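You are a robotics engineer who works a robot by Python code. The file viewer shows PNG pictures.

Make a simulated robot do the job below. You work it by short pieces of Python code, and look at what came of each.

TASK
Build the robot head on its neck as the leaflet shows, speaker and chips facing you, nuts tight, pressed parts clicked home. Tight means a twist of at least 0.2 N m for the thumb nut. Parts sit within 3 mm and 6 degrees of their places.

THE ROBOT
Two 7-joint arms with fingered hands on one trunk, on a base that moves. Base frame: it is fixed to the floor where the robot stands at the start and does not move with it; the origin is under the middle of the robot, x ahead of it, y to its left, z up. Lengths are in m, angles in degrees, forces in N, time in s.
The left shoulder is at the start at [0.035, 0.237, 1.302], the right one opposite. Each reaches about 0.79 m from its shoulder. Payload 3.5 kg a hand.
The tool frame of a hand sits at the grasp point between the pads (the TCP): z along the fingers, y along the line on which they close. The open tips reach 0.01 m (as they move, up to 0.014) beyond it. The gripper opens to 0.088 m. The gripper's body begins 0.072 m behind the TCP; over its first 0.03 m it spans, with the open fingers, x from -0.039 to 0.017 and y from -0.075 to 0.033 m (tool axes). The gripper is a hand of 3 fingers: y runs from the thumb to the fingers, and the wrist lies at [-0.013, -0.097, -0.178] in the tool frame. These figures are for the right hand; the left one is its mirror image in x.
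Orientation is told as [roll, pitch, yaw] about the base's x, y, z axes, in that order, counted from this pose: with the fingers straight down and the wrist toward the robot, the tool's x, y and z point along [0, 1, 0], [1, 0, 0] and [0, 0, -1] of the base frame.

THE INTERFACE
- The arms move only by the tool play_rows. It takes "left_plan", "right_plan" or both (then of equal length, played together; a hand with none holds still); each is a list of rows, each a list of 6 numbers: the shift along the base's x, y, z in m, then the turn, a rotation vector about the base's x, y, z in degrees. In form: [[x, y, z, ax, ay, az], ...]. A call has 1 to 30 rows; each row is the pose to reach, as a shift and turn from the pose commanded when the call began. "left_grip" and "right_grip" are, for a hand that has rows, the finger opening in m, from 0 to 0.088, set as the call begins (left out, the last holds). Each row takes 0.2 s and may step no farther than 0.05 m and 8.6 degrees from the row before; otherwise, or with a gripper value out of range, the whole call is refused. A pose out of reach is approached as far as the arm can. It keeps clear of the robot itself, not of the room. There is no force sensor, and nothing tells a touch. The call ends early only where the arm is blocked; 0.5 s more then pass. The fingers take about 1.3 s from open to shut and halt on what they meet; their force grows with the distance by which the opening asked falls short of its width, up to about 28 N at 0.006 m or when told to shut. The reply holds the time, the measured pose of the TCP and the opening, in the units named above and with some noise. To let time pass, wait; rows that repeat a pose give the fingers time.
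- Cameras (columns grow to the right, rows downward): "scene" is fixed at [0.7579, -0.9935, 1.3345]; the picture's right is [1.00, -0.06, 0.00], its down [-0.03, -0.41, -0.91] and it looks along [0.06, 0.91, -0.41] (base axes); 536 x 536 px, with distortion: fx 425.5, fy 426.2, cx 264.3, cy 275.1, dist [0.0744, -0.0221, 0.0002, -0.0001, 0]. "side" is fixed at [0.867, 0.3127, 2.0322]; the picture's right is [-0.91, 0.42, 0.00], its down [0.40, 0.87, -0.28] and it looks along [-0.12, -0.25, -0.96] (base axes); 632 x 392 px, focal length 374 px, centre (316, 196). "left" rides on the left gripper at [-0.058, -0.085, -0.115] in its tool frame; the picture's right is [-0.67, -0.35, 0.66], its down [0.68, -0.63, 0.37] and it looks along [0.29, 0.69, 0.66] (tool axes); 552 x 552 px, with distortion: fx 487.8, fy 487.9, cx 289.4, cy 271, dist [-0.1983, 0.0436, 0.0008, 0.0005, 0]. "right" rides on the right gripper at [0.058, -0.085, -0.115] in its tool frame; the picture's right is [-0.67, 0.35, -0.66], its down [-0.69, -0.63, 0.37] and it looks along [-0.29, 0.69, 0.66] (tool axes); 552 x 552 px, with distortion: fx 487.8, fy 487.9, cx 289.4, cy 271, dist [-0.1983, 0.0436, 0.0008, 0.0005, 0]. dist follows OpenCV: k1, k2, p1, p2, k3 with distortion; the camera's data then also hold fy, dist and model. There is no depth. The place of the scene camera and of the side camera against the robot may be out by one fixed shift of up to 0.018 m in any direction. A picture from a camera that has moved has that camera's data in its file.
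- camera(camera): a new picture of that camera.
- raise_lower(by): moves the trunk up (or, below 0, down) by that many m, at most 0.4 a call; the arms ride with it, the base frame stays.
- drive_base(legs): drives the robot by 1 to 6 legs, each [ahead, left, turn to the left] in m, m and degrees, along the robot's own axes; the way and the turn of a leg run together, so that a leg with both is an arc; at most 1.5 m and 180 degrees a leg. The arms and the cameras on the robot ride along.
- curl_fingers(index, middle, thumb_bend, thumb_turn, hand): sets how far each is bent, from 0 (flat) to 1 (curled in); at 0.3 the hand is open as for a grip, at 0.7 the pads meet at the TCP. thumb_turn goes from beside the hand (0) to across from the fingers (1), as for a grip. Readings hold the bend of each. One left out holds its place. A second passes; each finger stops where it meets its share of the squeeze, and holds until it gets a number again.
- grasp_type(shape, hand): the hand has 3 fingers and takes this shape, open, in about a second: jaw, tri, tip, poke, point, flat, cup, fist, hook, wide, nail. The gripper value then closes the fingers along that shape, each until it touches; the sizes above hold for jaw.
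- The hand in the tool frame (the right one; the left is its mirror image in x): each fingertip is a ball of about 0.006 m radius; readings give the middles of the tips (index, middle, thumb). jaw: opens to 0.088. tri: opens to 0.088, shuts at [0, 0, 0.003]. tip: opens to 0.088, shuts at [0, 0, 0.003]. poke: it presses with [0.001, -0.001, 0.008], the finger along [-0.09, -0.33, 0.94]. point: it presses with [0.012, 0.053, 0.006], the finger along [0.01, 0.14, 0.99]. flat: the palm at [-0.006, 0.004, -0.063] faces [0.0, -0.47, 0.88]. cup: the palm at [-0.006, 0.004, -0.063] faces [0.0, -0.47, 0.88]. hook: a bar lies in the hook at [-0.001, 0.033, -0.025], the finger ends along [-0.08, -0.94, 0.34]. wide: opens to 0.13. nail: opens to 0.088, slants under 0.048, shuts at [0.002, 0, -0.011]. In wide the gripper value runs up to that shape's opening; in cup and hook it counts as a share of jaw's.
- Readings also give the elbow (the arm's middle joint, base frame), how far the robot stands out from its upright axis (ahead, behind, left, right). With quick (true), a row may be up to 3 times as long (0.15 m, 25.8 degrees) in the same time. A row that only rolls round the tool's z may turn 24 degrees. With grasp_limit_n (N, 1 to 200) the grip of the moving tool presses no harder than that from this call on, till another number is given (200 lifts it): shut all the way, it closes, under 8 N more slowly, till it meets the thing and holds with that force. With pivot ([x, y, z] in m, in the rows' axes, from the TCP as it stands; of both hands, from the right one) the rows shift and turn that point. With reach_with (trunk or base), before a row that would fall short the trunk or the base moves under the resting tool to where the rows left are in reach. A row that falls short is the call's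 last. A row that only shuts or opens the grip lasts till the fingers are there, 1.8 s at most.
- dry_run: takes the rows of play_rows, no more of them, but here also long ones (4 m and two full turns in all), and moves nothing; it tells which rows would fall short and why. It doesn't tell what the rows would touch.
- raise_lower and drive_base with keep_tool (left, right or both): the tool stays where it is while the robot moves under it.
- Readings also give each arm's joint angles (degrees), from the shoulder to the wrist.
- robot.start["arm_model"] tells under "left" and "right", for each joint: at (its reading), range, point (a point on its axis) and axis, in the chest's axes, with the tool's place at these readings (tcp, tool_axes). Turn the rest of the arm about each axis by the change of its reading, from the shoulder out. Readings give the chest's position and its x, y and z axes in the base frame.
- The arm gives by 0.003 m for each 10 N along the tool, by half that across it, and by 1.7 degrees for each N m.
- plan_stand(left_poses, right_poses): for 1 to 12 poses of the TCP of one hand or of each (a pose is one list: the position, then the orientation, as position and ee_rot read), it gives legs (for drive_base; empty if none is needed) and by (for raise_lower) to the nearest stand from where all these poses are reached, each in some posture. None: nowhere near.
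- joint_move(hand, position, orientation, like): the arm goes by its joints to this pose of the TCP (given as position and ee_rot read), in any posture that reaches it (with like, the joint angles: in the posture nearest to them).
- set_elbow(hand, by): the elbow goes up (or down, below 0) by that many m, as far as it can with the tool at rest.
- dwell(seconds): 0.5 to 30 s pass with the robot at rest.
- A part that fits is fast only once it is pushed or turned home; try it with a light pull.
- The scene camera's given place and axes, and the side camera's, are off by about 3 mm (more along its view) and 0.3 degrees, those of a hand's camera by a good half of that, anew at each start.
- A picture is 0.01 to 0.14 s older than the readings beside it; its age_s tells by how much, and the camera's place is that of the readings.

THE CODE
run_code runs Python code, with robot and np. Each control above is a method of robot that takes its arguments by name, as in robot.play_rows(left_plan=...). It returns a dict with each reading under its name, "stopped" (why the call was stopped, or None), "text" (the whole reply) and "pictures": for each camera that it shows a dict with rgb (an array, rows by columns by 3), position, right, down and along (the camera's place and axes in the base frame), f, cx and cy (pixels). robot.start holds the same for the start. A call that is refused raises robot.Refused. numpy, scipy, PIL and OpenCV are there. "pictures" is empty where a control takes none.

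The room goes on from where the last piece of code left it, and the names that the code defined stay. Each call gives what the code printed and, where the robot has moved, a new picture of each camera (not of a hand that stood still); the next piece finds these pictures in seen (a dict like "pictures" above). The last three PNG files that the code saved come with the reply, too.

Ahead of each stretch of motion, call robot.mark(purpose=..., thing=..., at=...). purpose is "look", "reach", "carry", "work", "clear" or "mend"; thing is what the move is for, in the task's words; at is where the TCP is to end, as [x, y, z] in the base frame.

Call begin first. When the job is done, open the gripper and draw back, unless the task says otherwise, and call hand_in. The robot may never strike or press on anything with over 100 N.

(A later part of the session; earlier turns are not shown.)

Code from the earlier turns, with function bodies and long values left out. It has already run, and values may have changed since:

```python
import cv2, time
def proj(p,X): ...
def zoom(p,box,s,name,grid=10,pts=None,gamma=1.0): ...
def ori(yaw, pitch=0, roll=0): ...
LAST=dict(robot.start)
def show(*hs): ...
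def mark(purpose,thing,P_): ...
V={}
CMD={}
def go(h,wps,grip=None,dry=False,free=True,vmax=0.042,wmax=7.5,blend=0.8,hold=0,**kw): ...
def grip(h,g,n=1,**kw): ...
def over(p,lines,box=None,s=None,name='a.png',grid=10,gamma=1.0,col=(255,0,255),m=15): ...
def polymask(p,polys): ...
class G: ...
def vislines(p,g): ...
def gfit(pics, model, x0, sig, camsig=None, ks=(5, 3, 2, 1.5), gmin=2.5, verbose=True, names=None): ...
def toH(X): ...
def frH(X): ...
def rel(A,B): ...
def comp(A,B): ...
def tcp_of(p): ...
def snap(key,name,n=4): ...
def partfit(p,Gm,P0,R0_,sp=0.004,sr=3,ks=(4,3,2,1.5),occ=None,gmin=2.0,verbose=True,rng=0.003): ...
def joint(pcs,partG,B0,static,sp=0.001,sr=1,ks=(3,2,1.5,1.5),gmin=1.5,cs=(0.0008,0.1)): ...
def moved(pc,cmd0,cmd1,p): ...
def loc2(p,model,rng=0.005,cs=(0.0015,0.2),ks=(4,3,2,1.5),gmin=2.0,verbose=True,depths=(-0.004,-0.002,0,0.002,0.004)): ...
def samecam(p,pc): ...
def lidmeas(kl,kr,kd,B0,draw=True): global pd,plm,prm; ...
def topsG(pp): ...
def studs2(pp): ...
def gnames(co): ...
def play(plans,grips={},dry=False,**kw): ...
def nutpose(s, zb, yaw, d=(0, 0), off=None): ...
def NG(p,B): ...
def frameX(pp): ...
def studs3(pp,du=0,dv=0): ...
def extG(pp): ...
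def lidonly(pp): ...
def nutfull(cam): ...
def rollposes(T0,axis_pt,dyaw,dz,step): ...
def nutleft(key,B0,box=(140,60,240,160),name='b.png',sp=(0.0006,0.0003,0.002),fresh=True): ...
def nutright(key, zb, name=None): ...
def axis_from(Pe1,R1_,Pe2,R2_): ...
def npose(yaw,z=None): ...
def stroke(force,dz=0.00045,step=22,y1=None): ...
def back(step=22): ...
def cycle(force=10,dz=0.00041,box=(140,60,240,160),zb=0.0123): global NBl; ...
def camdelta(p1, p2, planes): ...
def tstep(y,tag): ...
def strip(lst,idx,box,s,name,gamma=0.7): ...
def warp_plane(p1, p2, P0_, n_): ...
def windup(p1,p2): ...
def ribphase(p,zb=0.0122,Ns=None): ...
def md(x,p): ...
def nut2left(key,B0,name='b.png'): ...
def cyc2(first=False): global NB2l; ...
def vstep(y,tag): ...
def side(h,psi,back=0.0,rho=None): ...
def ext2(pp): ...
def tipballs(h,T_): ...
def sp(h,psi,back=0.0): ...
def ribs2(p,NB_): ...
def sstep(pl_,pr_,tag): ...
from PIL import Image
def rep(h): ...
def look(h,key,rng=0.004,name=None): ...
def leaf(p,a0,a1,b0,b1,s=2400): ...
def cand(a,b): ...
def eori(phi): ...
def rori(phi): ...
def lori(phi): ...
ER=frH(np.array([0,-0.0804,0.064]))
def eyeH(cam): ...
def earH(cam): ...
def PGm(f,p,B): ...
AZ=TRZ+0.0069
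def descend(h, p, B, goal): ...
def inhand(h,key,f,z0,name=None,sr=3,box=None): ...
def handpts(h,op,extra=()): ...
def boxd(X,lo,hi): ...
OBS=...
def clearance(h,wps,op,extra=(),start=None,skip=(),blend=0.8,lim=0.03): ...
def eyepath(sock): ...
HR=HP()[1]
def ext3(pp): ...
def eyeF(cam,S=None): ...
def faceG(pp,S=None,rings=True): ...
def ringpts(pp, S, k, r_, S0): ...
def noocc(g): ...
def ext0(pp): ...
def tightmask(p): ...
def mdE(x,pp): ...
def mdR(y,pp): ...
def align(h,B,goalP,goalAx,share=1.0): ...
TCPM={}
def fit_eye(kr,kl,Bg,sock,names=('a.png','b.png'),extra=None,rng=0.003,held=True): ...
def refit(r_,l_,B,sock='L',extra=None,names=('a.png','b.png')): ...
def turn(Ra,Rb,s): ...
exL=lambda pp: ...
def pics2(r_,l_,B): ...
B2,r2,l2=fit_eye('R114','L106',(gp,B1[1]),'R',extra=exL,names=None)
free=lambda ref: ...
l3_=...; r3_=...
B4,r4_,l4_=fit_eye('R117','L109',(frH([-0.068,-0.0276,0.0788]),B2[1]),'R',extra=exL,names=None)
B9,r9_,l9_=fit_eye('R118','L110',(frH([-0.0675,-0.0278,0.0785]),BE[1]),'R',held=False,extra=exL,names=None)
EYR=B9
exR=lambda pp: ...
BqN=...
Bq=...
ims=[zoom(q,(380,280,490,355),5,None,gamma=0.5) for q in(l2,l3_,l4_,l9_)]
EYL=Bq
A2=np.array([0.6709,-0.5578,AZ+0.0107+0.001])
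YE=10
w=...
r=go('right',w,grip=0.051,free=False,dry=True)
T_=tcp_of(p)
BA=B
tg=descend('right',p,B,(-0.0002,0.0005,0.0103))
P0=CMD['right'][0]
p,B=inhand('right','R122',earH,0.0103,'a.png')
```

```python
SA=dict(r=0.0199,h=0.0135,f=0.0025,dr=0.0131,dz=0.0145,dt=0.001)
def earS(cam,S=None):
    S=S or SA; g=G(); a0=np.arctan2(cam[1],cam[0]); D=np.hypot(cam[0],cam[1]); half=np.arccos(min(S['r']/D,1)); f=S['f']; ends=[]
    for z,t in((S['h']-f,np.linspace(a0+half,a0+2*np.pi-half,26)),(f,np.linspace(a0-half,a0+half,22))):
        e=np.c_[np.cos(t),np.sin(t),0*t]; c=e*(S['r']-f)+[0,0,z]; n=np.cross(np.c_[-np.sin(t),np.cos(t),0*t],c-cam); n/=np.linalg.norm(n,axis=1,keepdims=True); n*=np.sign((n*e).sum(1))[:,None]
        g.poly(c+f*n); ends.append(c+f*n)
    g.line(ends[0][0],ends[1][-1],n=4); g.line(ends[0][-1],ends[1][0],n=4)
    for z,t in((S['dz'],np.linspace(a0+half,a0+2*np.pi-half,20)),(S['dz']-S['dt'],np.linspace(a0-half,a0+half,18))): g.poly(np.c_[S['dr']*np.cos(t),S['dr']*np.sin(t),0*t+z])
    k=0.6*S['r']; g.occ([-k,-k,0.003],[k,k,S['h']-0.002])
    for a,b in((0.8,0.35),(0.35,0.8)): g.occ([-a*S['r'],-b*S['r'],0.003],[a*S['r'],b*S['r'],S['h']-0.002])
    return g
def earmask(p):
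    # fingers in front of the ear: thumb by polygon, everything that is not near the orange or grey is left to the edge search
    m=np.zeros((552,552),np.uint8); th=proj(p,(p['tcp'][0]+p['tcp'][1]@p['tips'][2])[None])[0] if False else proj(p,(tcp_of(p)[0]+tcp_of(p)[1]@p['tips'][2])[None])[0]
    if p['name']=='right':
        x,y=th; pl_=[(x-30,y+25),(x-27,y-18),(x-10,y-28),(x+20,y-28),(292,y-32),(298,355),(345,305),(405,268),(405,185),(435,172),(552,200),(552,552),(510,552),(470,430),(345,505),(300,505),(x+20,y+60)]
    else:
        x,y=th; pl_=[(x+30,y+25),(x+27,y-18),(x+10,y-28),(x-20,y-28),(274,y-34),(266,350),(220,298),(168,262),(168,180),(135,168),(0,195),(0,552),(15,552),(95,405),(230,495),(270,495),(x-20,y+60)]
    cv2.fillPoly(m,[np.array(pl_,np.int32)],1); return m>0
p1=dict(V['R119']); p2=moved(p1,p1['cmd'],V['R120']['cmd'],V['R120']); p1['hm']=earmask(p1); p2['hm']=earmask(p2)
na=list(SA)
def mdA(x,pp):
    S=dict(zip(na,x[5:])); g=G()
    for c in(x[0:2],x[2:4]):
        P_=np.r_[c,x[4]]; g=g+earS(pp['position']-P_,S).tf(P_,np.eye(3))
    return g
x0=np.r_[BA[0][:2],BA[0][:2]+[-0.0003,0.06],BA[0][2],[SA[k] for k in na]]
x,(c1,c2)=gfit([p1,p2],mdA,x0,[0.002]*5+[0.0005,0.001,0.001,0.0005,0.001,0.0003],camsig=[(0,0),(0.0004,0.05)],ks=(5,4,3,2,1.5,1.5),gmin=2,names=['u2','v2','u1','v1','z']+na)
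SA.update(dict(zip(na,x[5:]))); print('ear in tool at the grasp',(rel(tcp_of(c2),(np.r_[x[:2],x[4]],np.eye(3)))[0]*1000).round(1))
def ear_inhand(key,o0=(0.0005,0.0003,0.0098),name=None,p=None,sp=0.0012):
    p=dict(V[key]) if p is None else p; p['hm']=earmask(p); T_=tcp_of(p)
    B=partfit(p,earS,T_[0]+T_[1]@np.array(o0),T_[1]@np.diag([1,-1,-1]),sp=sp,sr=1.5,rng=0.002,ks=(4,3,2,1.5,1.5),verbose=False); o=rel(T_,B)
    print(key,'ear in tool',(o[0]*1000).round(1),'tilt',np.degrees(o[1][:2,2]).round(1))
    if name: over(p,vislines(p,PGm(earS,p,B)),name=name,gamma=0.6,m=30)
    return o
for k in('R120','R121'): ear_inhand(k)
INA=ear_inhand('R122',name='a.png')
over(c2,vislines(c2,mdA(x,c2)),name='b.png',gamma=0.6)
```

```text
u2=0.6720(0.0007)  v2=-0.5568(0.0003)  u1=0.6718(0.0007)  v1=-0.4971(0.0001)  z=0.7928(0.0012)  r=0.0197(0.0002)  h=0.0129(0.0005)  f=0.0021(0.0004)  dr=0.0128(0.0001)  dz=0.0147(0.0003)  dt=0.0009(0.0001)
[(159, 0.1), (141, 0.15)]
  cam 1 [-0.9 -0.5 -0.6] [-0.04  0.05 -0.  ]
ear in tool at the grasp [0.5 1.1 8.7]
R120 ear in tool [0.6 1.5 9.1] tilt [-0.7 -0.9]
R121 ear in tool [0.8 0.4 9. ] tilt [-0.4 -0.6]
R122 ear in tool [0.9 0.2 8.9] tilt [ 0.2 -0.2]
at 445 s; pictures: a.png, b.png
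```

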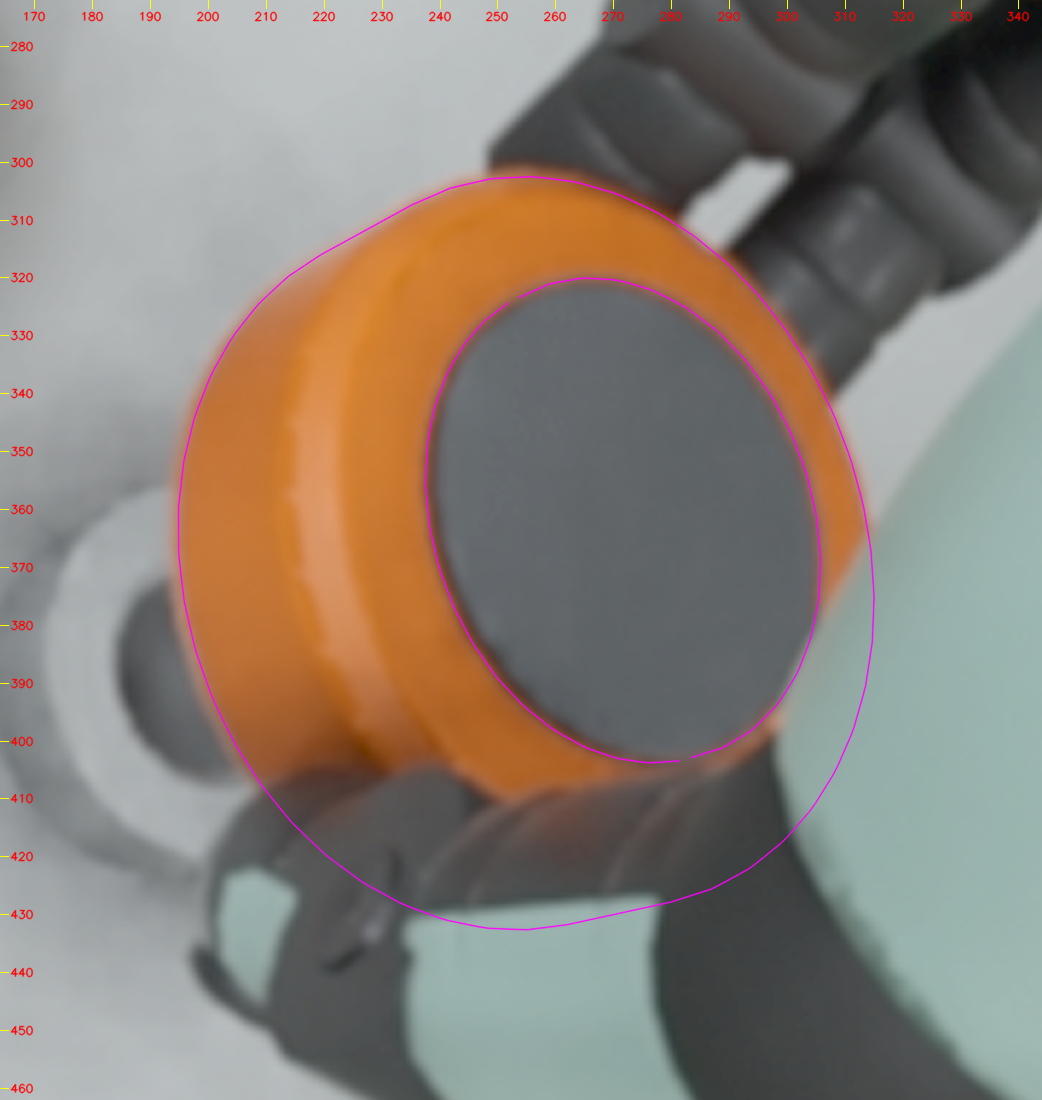

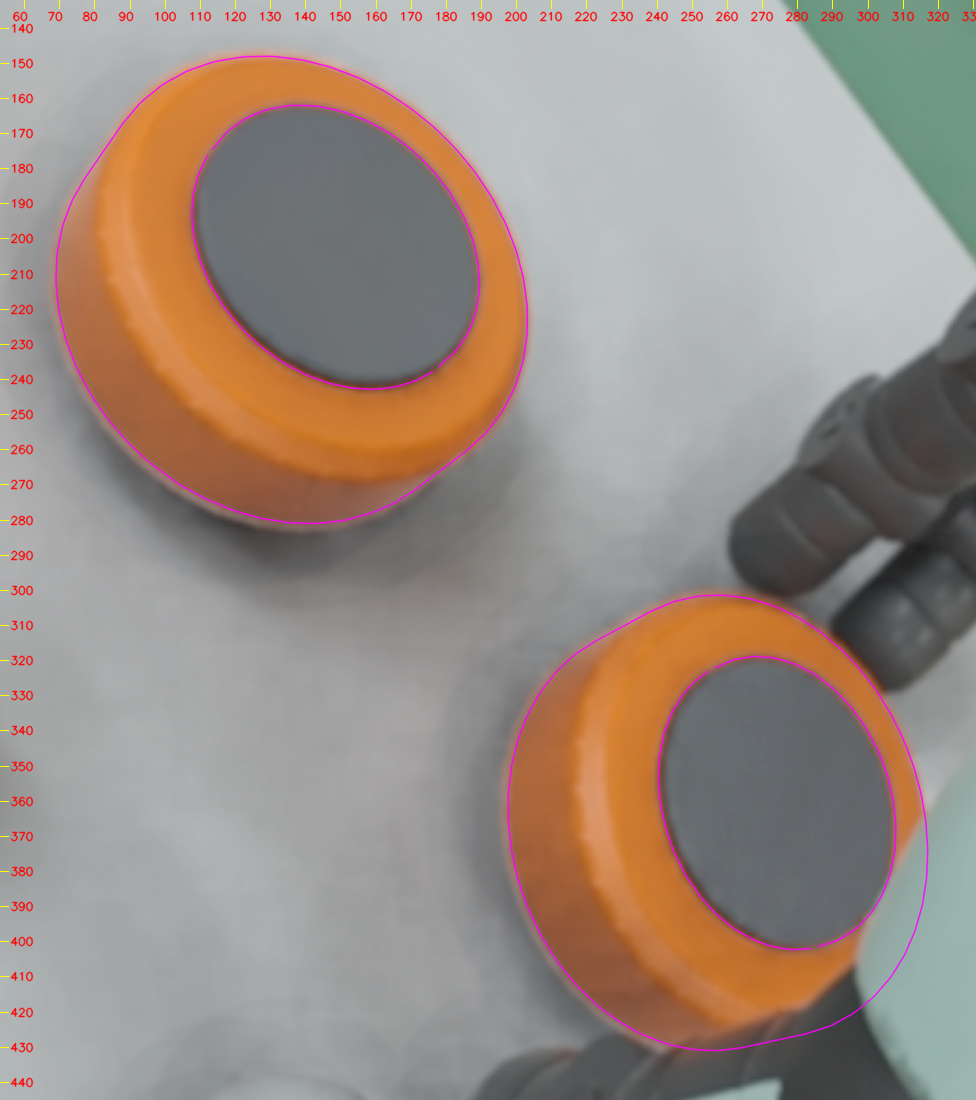

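```python
VX=HR[:,1]; ER=frH([0.0002,-0.0804,0.0643]); EL=frH([0.0002,0.0804,0.0638])
Rr=HR@rori(0); Pr=ER-VX*(0.025+0.0095)
w=[(np.array([0.668,-0.50,0.875]),turn(ori(YE),Rr,0.3)),(np.array([0.658,-0.37,0.90]),turn(ori(YE),Rr,0.9)),(Pr,Rr)]
EARX=[(0.012,0,0.003,0.01),(-0.012,0,0.003,0.01),(0,0.012,0.003,0.01),(0,-0.012,0.003,0.01),(0,0,0.011,0.006)]
OBS['ears']=((0.651,-0.518,0.785),(0.692,-0.477,0.807))
clearance('right',w,0.04,EARX)
r=go('right',w,free=False,dry=True); assert 'every row' in r['text'],r['text']
go('right',w,free=False); show('right')
p=snap('R123','right',8); p['hm']=earmask(p)
def ext4(pp): return ext0(pp)+PGm(eyeF,pp,EYL)+PGm(eyeF,pp,EYR)
INA=ear_inhand('R123',p=p)
c=loc2(p,lambda pp:ext4(pp)+PGm(earS,pp,comp(tcp_of(p),INA)).only_occ(),0.007)
Bn=comp(tcp_of(c),INA); print('ear in H',(toH(Bn[0])*1000).round(1),np.degrees(HR.T@Bn[1][:,2]).round(1))
over(c,vislines(c,ext4(c)+PGm(earS,c,Bn)),box=(0,0,552,552),name='a.png',gamma=0.7,grid=50)
over(c,vislines(c,ext4(c)+PGm(earS,c,Bn)),box=(130,290,330,450),name='b.png',gamma=0.7)
s=snap('S123','scene',12); zoom(s,(180,240,260,320),12,'c.png',gamma=0.8)
```

```text
right clearance {'table': (0.03, 18, 0.0), 'ears': (0.024, 14, 0.02), 'bulbs': (0.019, 2, 0.0), 'head': (0.018, 18, 1.0)}
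every row is in reach
right fingertips at the last pose, as now bent (base frame): [[0.737, -0.097, 0.91], [0.738, -0.096, 0.894], [0.694, -0.111, 0.903]]
right 14 rows; at [ 0.6556 -0.3046  0.9021] ypr [ 0.5 -0.1 89.6] err mm [-0.9 -0.2  0.3] open 0.033 t 448.3
right [ 0.6556 -0.3046  0.9021] ypr [ 0.5 -0.1 89.6] open 0.033 q [25.1, 12.1, -26.1, 85.2, 100.8, -25.1, 21.3] elb [ 0.313 -0.63   0.891]
t 448.3 base [ 0.1345 -0.3518] 0.9 chest [ 0.1435 -0.3534  1.1699]
R123 ear in tool [0.6 0.6 9.5] tilt [ 0.7 -0.4]
right cam shift [-1.2 -1.3 -4.9] in tool [-4.9 -1.2 -1.3] rot [ 0.12 -0.14  0.19] score 0.86
ear in H [  -0.4 -108.1   61.2] [ -0.2 -57.3   0.8]
at 448 s; pictures: scene, right, side, a.png, b.png, c.png
```

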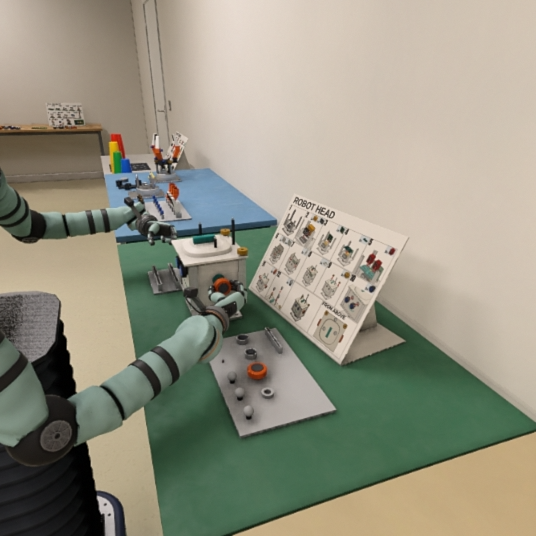

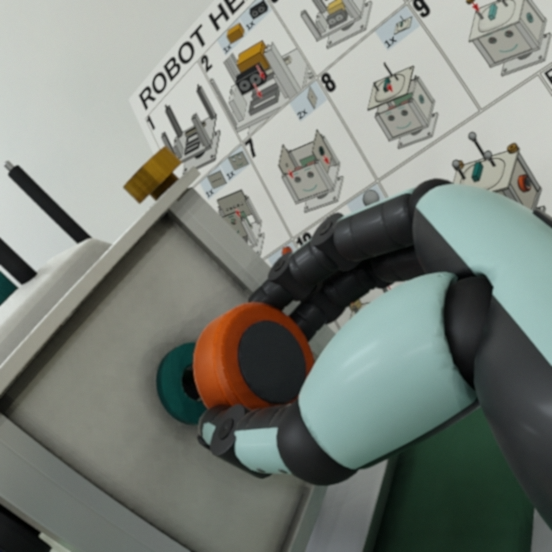

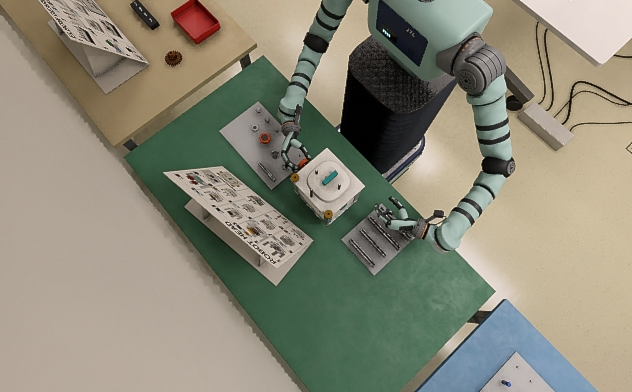

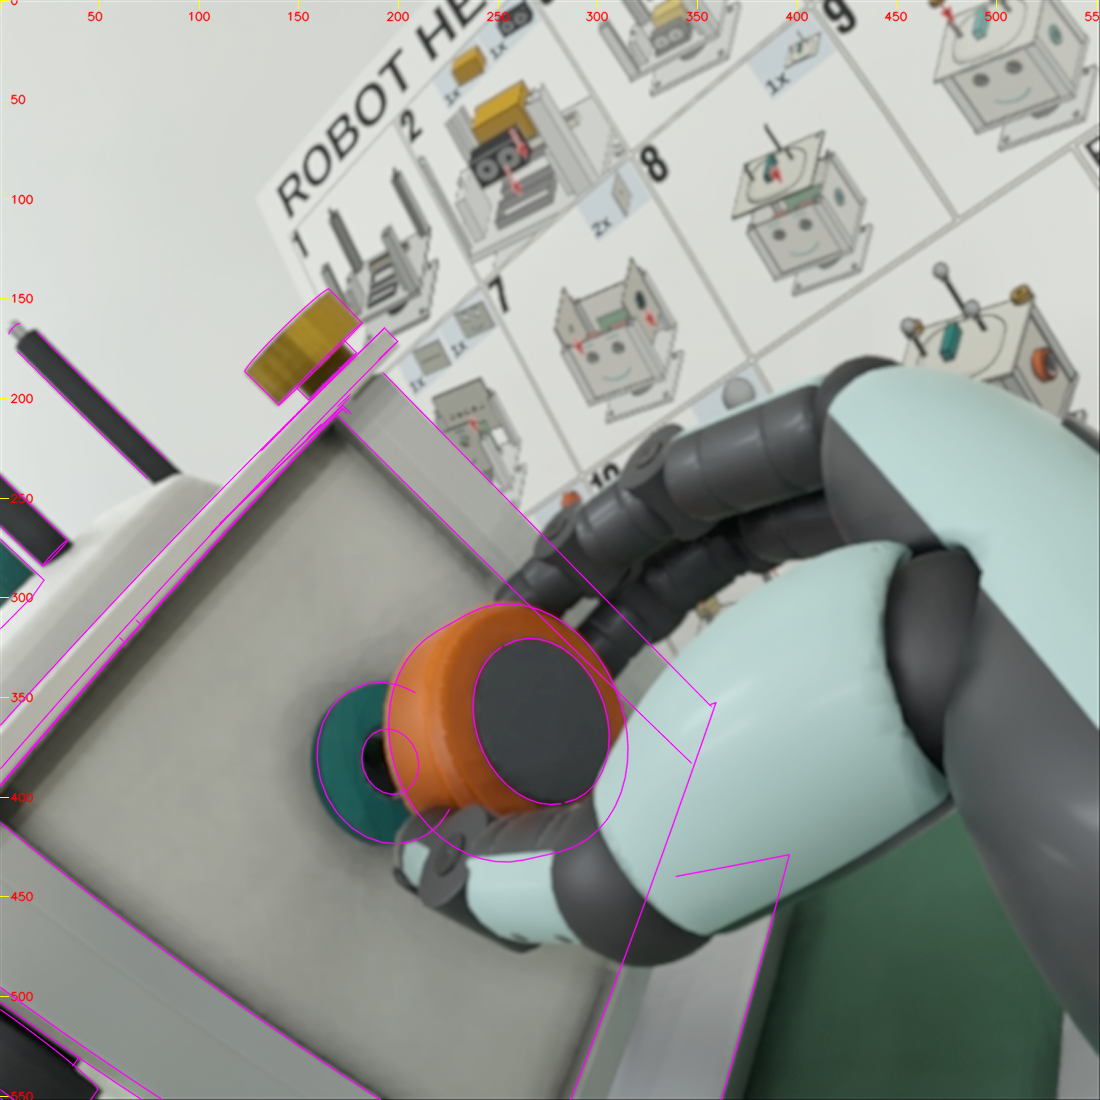

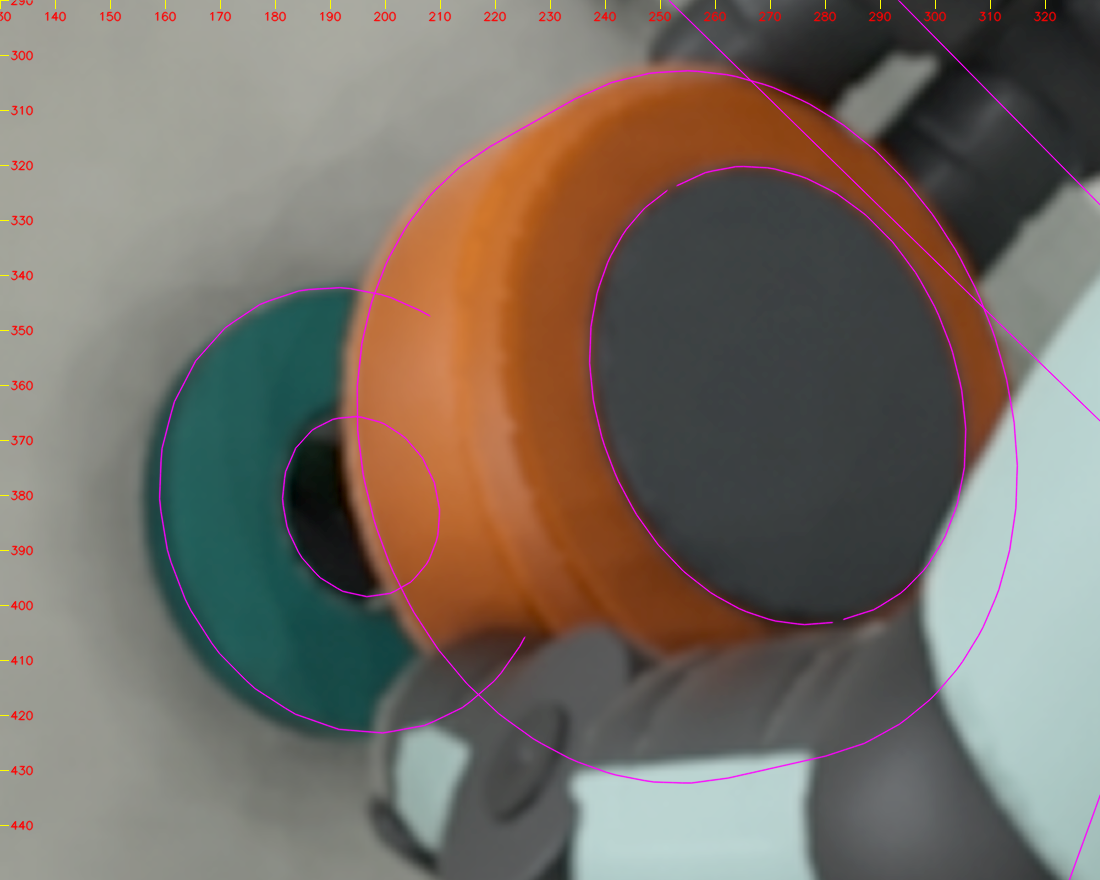

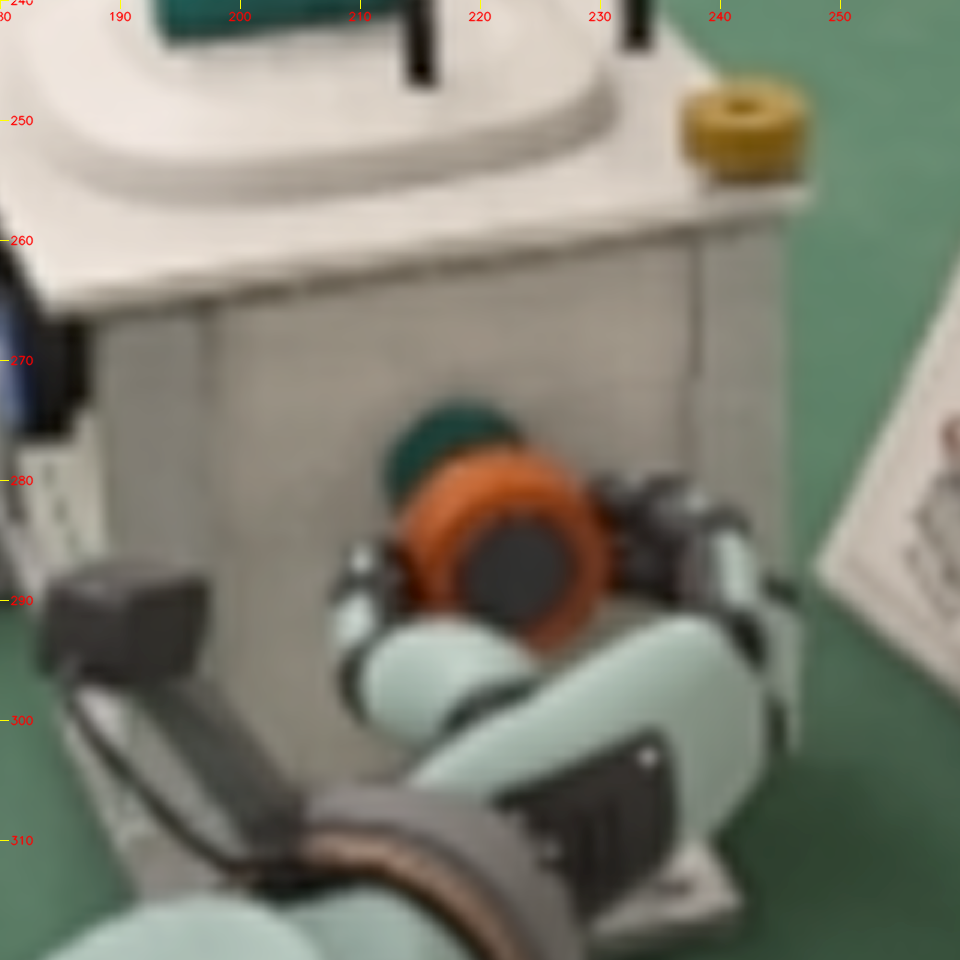

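```python
sc_=loc2(s,lambda pp:ext4(pp)+PGm(earS,pp,Bn).only_occ(),0.006,cs=(0.004,0.05))
sc_['hm']=polymask(sc_,[(170,284),(200,284),(206,283),(213,283),(214,291),(228,294),(229,278),(252,280),(252,340),(170,340)]) if False else None
m=np.zeros((536,536),np.uint8); cv2.fillPoly(m,[np.array([(170,284),(206,283),(213,283),(214,291),(228,293),(229,278),(252,280),(252,340),(170,340)],np.int32)],1); sc_['hm']=m>0
Bs,(c_,sc2)=joint([c,sc_],lambda pp,B:PGm(earS,pp,B),Bn,ext4,sp=0.0015,sr=0.7,ks=(3,2,1.5,1.5))
print('ear in H',(toH(Bs[0])*1000).round(1),np.degrees(HR.T@Bs[1][:,2]).round(1),'in tool',(rel(tcp_of(c_),Bs)[0]*1000).round(1))
over(sc2,vislines(sc2,ext4(sc2)+PGm(earS,sc2,Bs)),box=(195,260,245,305),s=18,name='c.png')
```

```text
scene cam shift [-0.6  0.8 -0.5] in tool  rot [-0.02 -0.04  0.01] score 0.9
fit [ 0.      0.0001 -0.     -0.0199  0.0001  0.0072] sd [0.0004 0.0004 0.0002 0.348  0.6999 0.3404]
[(305, 0.37), (535, 0.41)]
  cam 0 [-0.  0. -0.] [ 0.01 -0.01 -0.  ]
  cam 1 [ 0.5 -0.3  0. ] [-0.01  0.02  0.02]
ear in H [  -0.3 -108.    61.2] [ -0.2 -57.3   0.8] in tool [0.6 0.6 9.5]
at 448 s; pictures: c.png
```

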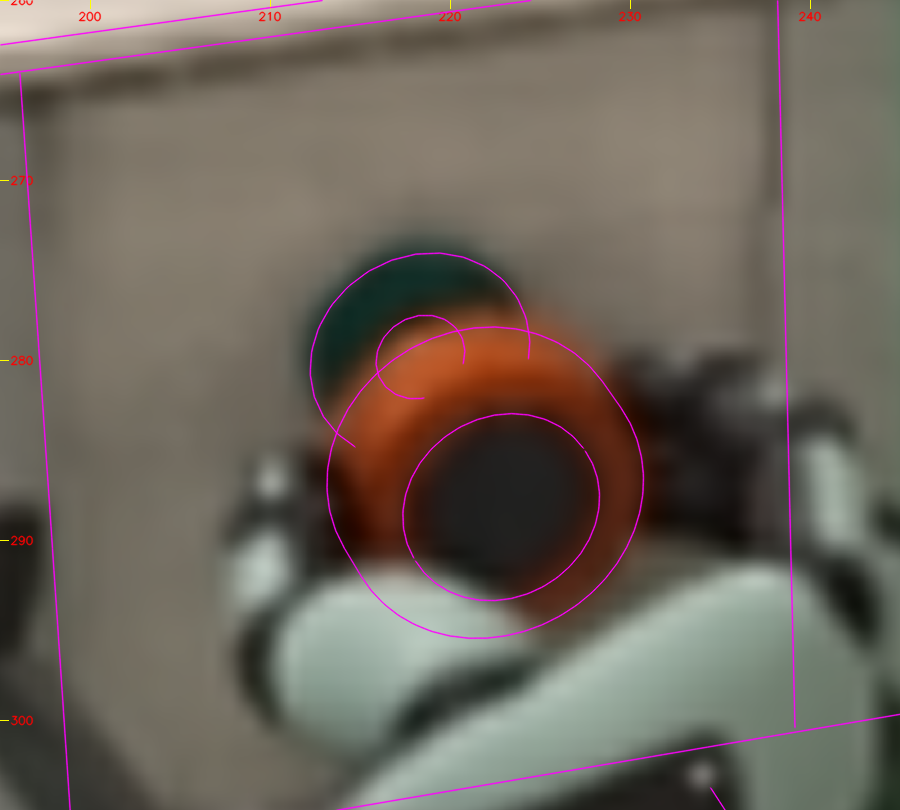

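```python
TCPM['right']=tcp_of(c); REF={'right':dict(c,cmd=CMD['right'])}; INE={'right':INA}
def fit_ear(h,key,name=None,ref=None,extra=None,rng=0.003):
    p=snap(key,h,8); p['hm']=earmask(p); q=moved(REF[h],REF[h]['cmd'],CMD[h],p)
    st_=lambda pp:ext4(pp)+(extra(pp) if extra else G())
    c=loc2(q,lambda pp:st_(pp)+PGm(earS,pp,comp(tcp_of(q),INE[h])).only_occ(),rng,verbose=False)
    o=ear_inhand(key,tuple(INE[h][0]),p=c,sp=0.0007); B=comp(tcp_of(c),o); TCPM[h]=tcp_of(c)
    fr=(toH(tcp_of(ref)[0])*1000+(CMD[h][0]-ref['cmd'][0])@HR*1000).round(1) if ref else ''
    print('  ear in H',(toH(B[0])*1000).round(1),'axis',np.degrees(HR.T@B[1][:,2])[[0,2]].round(1),'tcp',(toH(tcp_of(c)[0])*1000).round(1),'free',fr)
    if name: over(c,vislines(c,st_(c)+PGm(earS,c,B)),box=(120,270,340,470) if h=='right' else (230,260,450,460),s=4,name=name,gamma=0.7)
    return B,c
tg=align('right',Bn,frH([0.0002,-0.0895,0.0643]),-VX,0.5); print(((tg[0]-CMD['right'][0])*1000).round(1))
go('right',[(*tg,0.009)],free=False)
B2,c2=fit_ear('right','R124','a.png')
```

```text
[ 0.5 18.6  3. ]
right 4 rows; at [ 0.6568 -0.2874  0.9058] ypr [ 0.4 -0.2 90. ] err mm [-0.2 -1.5  1. ] open 0.0328 t 449.4
R124 ear in tool [1.  0.4 9.4] tilt [ 1.  -0.6]
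  ear in H [  0.  -90.2  66.4] axis [-0.2  0.8] tcp [ -0.3 -99.7  65.4] free
at 449 s; pictures: scene, right, side, a.png
```

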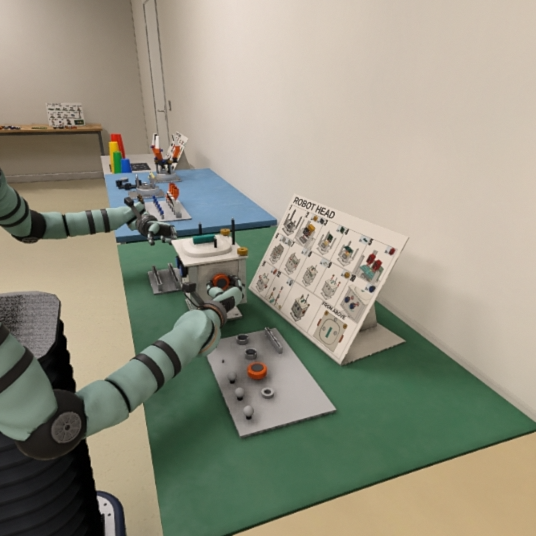

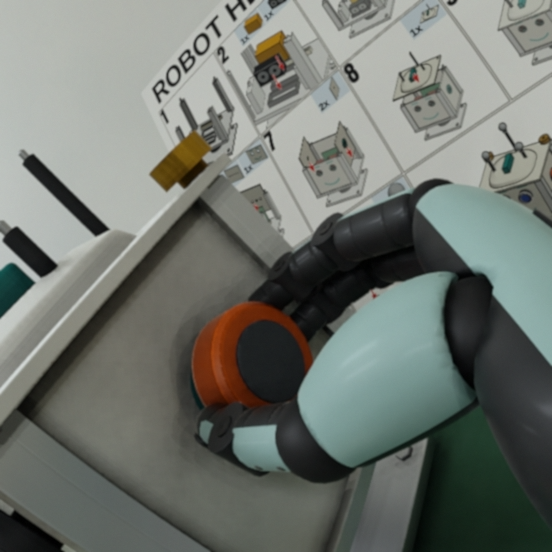

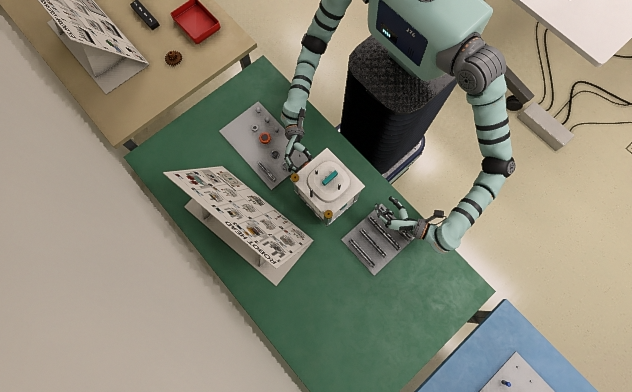

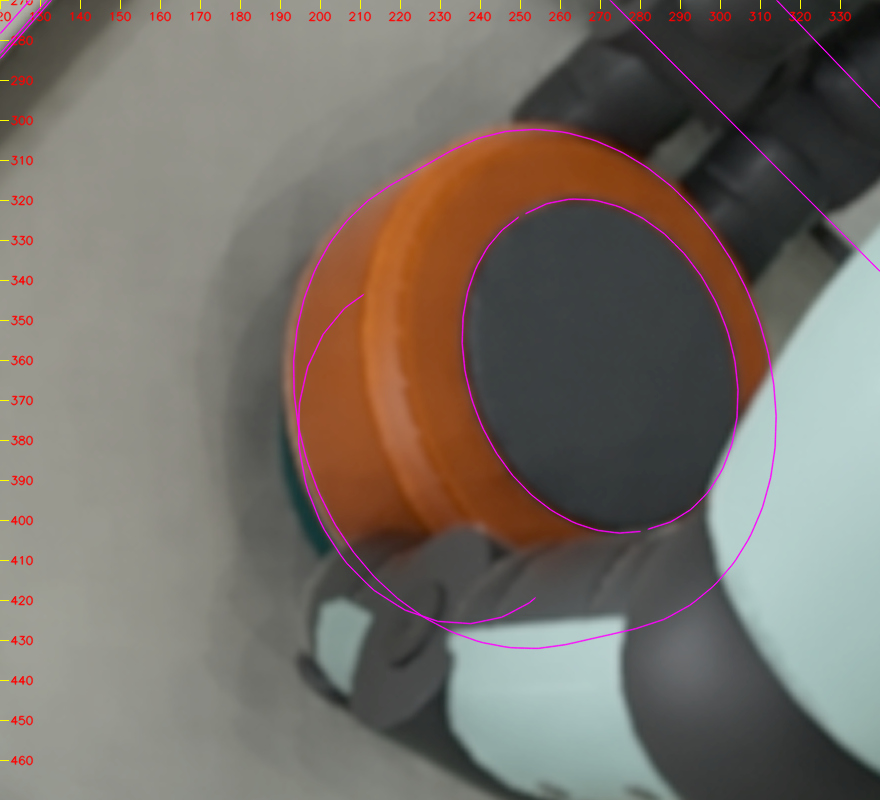

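```python
p=dict(V['R124']); p['hm']=earmask(p)
c2b=loc2(p,lambda pp:ext4(pp)+PGm(earS,pp,comp(tcp_of(p),INE['right'])).only_occ(),0.007)
print('tcp',(toH(tcp_of(c2b)[0])*1000).round(1),'first',(toH(tcp_of(c)[0])*1000).round(1))
s=snap('S124','scene',12); s2=samecam(s,sc2); m=np.zeros((536,536),np.uint8); cv2.fillPoly(m,[np.array([(170,279),(204,278),(210,278),(212,286),(226,288),(227,273),(252,275),(252,340),(170,340)],np.int32)],1); s2['hm']=m>0
Bs,(c_,sc3)=joint([c2,s2],lambda pp,B:PGm(earS,pp,B),B2,ext4,sp=0.0015,sr=0.7,ks=(3,2,1.5,1.5))
print('ear in H',(toH(Bs[0])*1000).round(1))
over(c2,vislines(c2,ext4(c2)+PGm(earS,c2,B2)),box=(0,100,460,552),name='a.png',gamma=0.7,grid=50)
over(sc3,vislines(sc3,ext4(sc3)+PGm(earS,sc3,Bs)),box=(195,255,245,300),s=18,name='c.png')
```

```text
right cam shift [ 0.  -1.8 -3.4] in tool [-3.4 -0.  -1.8] rot [-0.29  0.1   0.05] score 0.84
tcp [ -0.3 -99.5  65.4] first [  -1.  -117.6   60.7]
fit [-0.0002 -0.0001  0.0001 -0.0864  0.0011  0.0923] sd [0.0003 0.0004 0.0001 0.3519 0.6999 0.3236]
[(295, 0.42), (513, 0.4)]
  cam 0 [0.  0.1 0.1] [-0.02  0.02 -0.01]
  cam 1 [ 0.5 -0.3  0.1] [0.   0.03 0.02]
ear in H [ -0.1 -90.4  66.5]
at 449 s; pictures: a.png, c.png
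```

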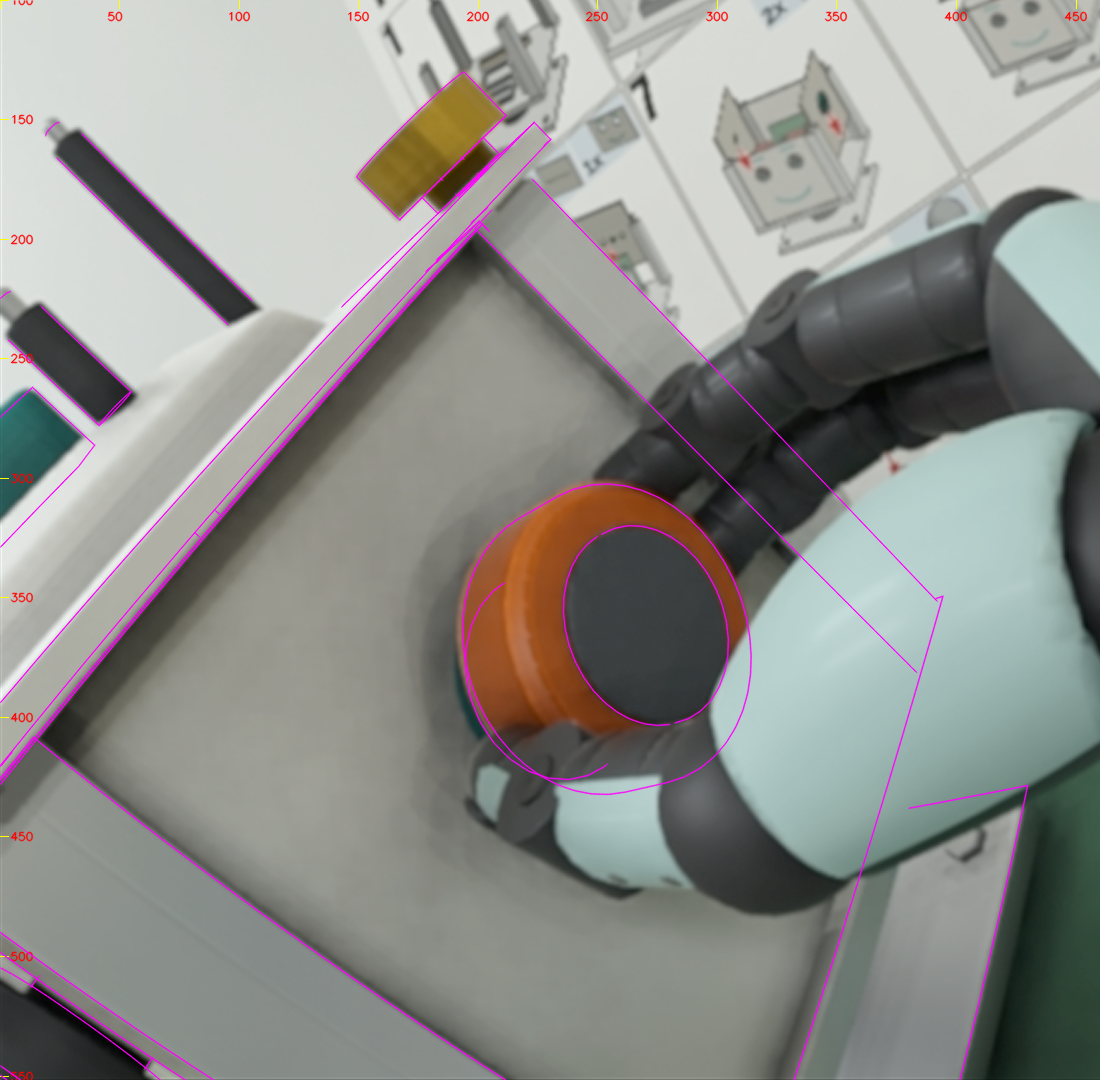

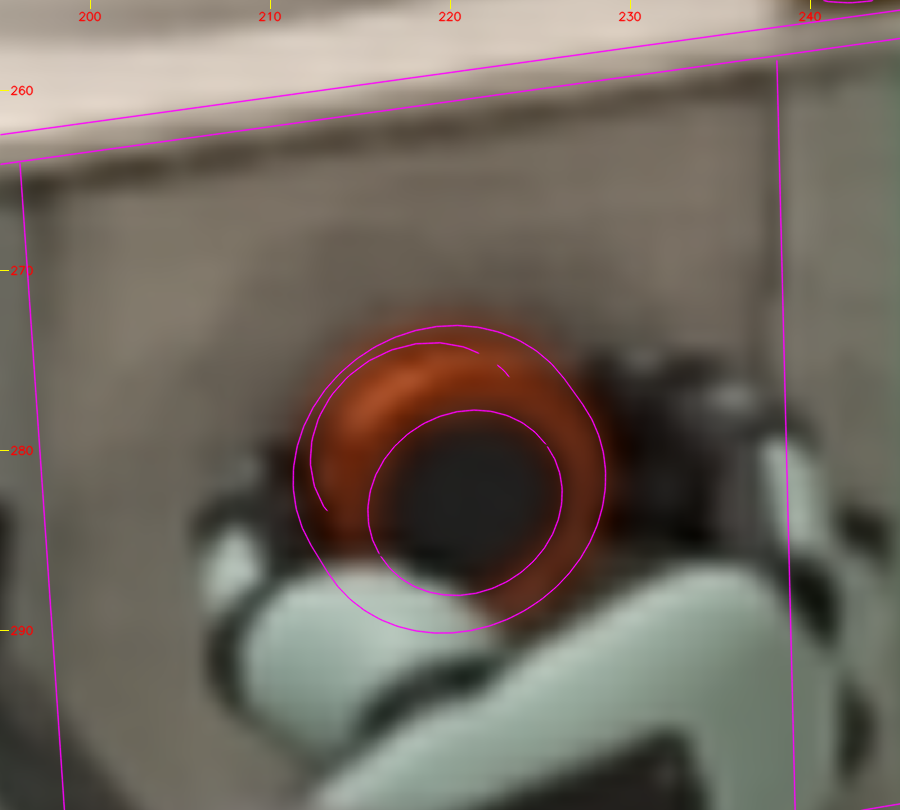

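```python
mark('work','ear',ER+[0,-0.01,0])
c2['cmd']=CMD['right']; REF['right']=c2; INE['right']=rel(tcp_of(c2),B2)
Pc,Rc=CMD['right']; P1=Pc+HR@np.array([0.0002,0.0,-0.002])
play({'right':[(P1+d*VX,Rc) for d in(0.001,0.0035,0.0055)]})
B3,c3=fit_ear('right','R125','a.png',ref=c2)
```

```text
R125 ear in tool [1.2 0.3 9.4] tilt [ 0.6 -0.9]
  ear in H [  0.2 -84.9  64.2] axis [-0.4  0.2] tcp [ -0.1 -94.3  63. ] free [ -0.1 -94.2  63.4]
at 450 s; pictures: scene, right, side, a.png
```

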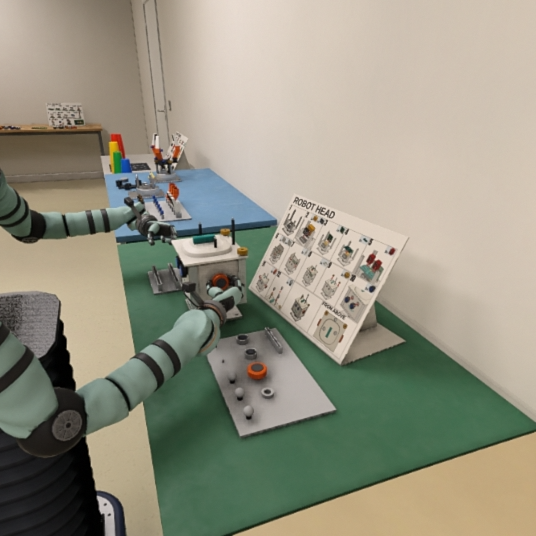

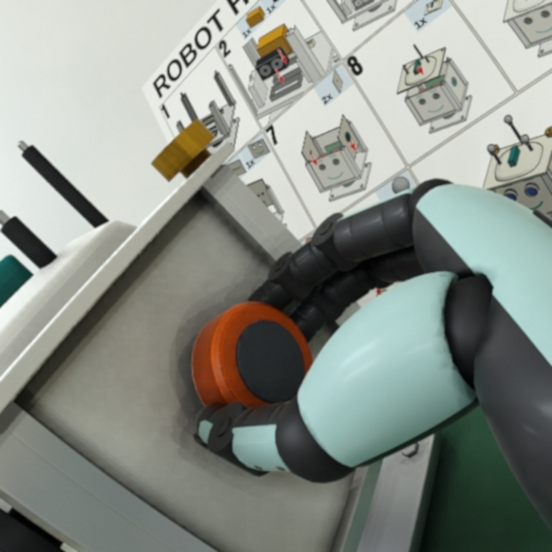

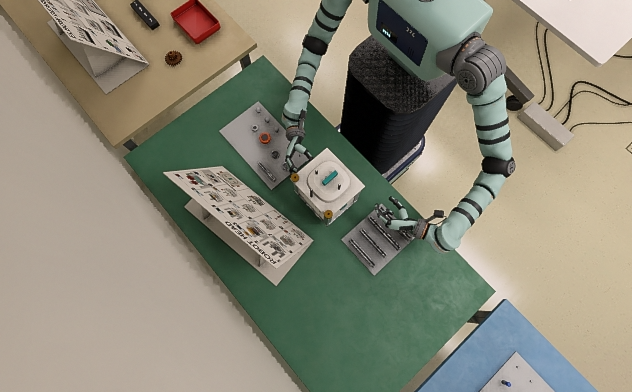

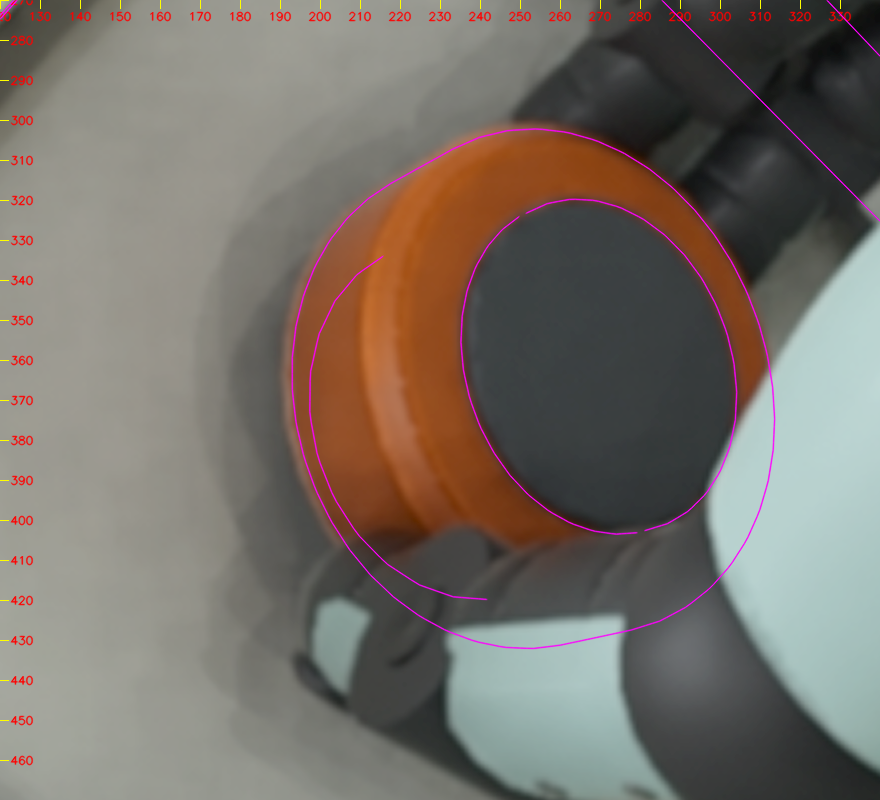

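```python
c3['cmd']=CMD['right']; REF['right']=c3
Pc,Rc=CMD['right']
play({'right':[(Pc+d*VX,Rc) for d in(0.003,0.006,0.0085,0.0105)]},{'right':0.0},grasp_limit_n=14); rep('right')
B4,c4=fit_ear('right','R126','a.png',ref=c3,rng=0.007)
```

```text
right 451.3 [ 0.3 -0.2 90.2] open 0.0326 [[6.8, 20.6, 2.8], [1.7, -23.8, 2.3]]
R126 ear in tool [1.2 0.1 8.3] tilt [-0.6 -0.9]
  ear in H [  0.2 -80.9  64.4] axis [-0.6 -1.1] tcp [  0.2 -89.2  63.1] free [ -0.1 -83.8  63. ]
at 451 s; pictures: scene, right, side, a.png
```

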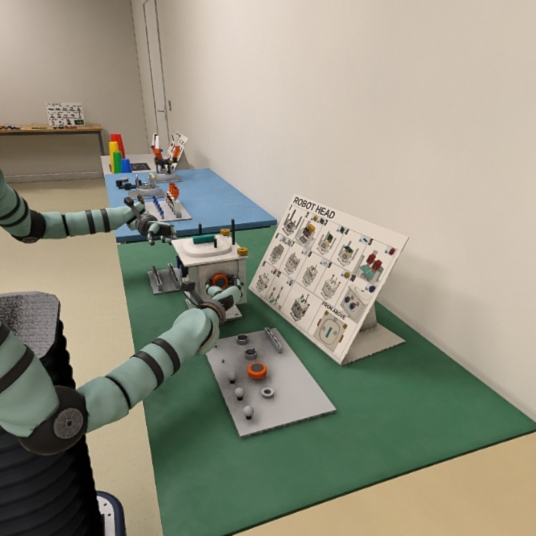

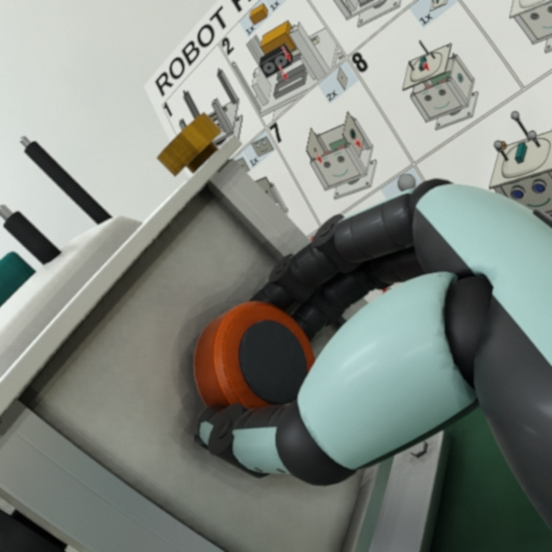

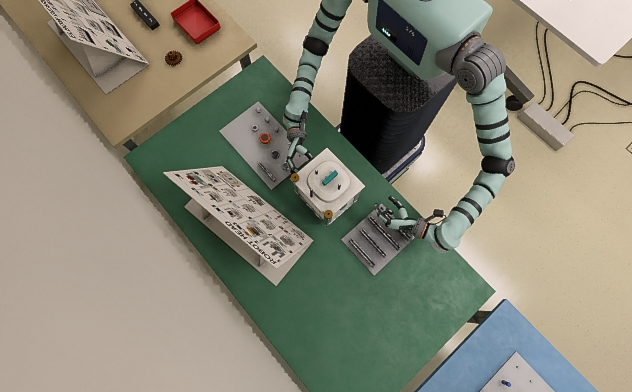

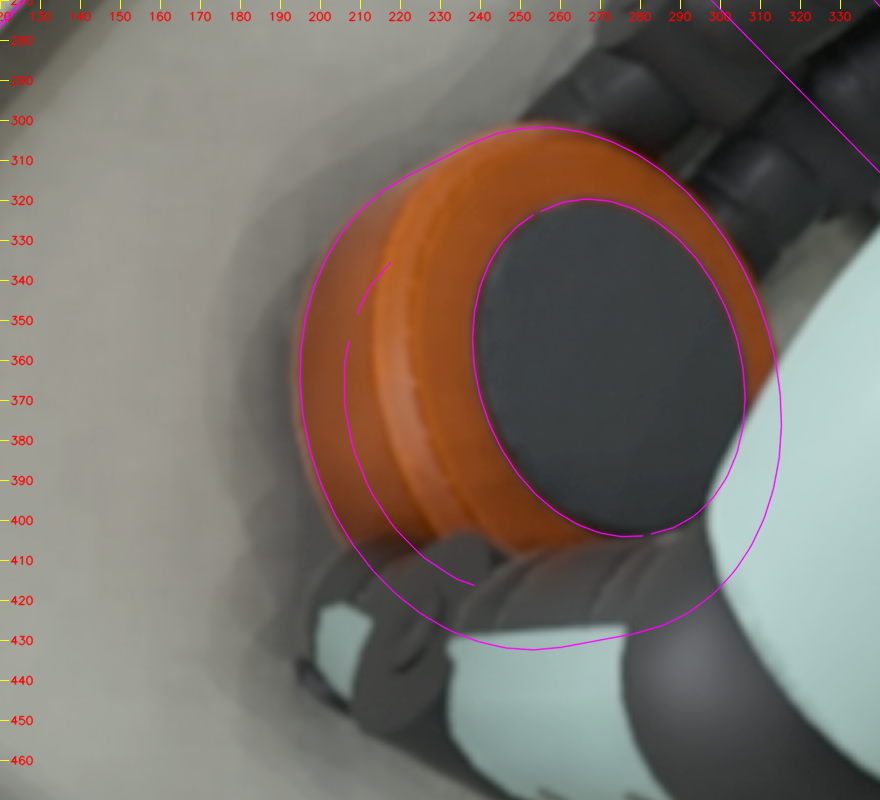

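```python
Pc,Rc=CMD['right']
play({'right':[(Pc-d*VX,Rc) for d in(0.003,0.006,0.0084)]},{'right':0.0},grasp_limit_n=9); rep('right')
B5,c5=fit_ear('right','R127','a.png',ref=c3,rng=0.004)
```

```text
right 452.2 [ 0.4 -0.2 90.1] open 0.0327 [[7.0, 21.7, 3.1], [0.7, -23.0, 3.5]]
R127 ear in tool [ 1.5 -0.1  9.3] tilt [-1.  -0.8]
  ear in H [ -0.2 -81.9  64.5] axis [-0.4 -1.3] tcp [ -0.1 -91.1  63. ] free [ -0.1 -92.2  63. ]
at 452 s; pictures: scene, side, a.png
```

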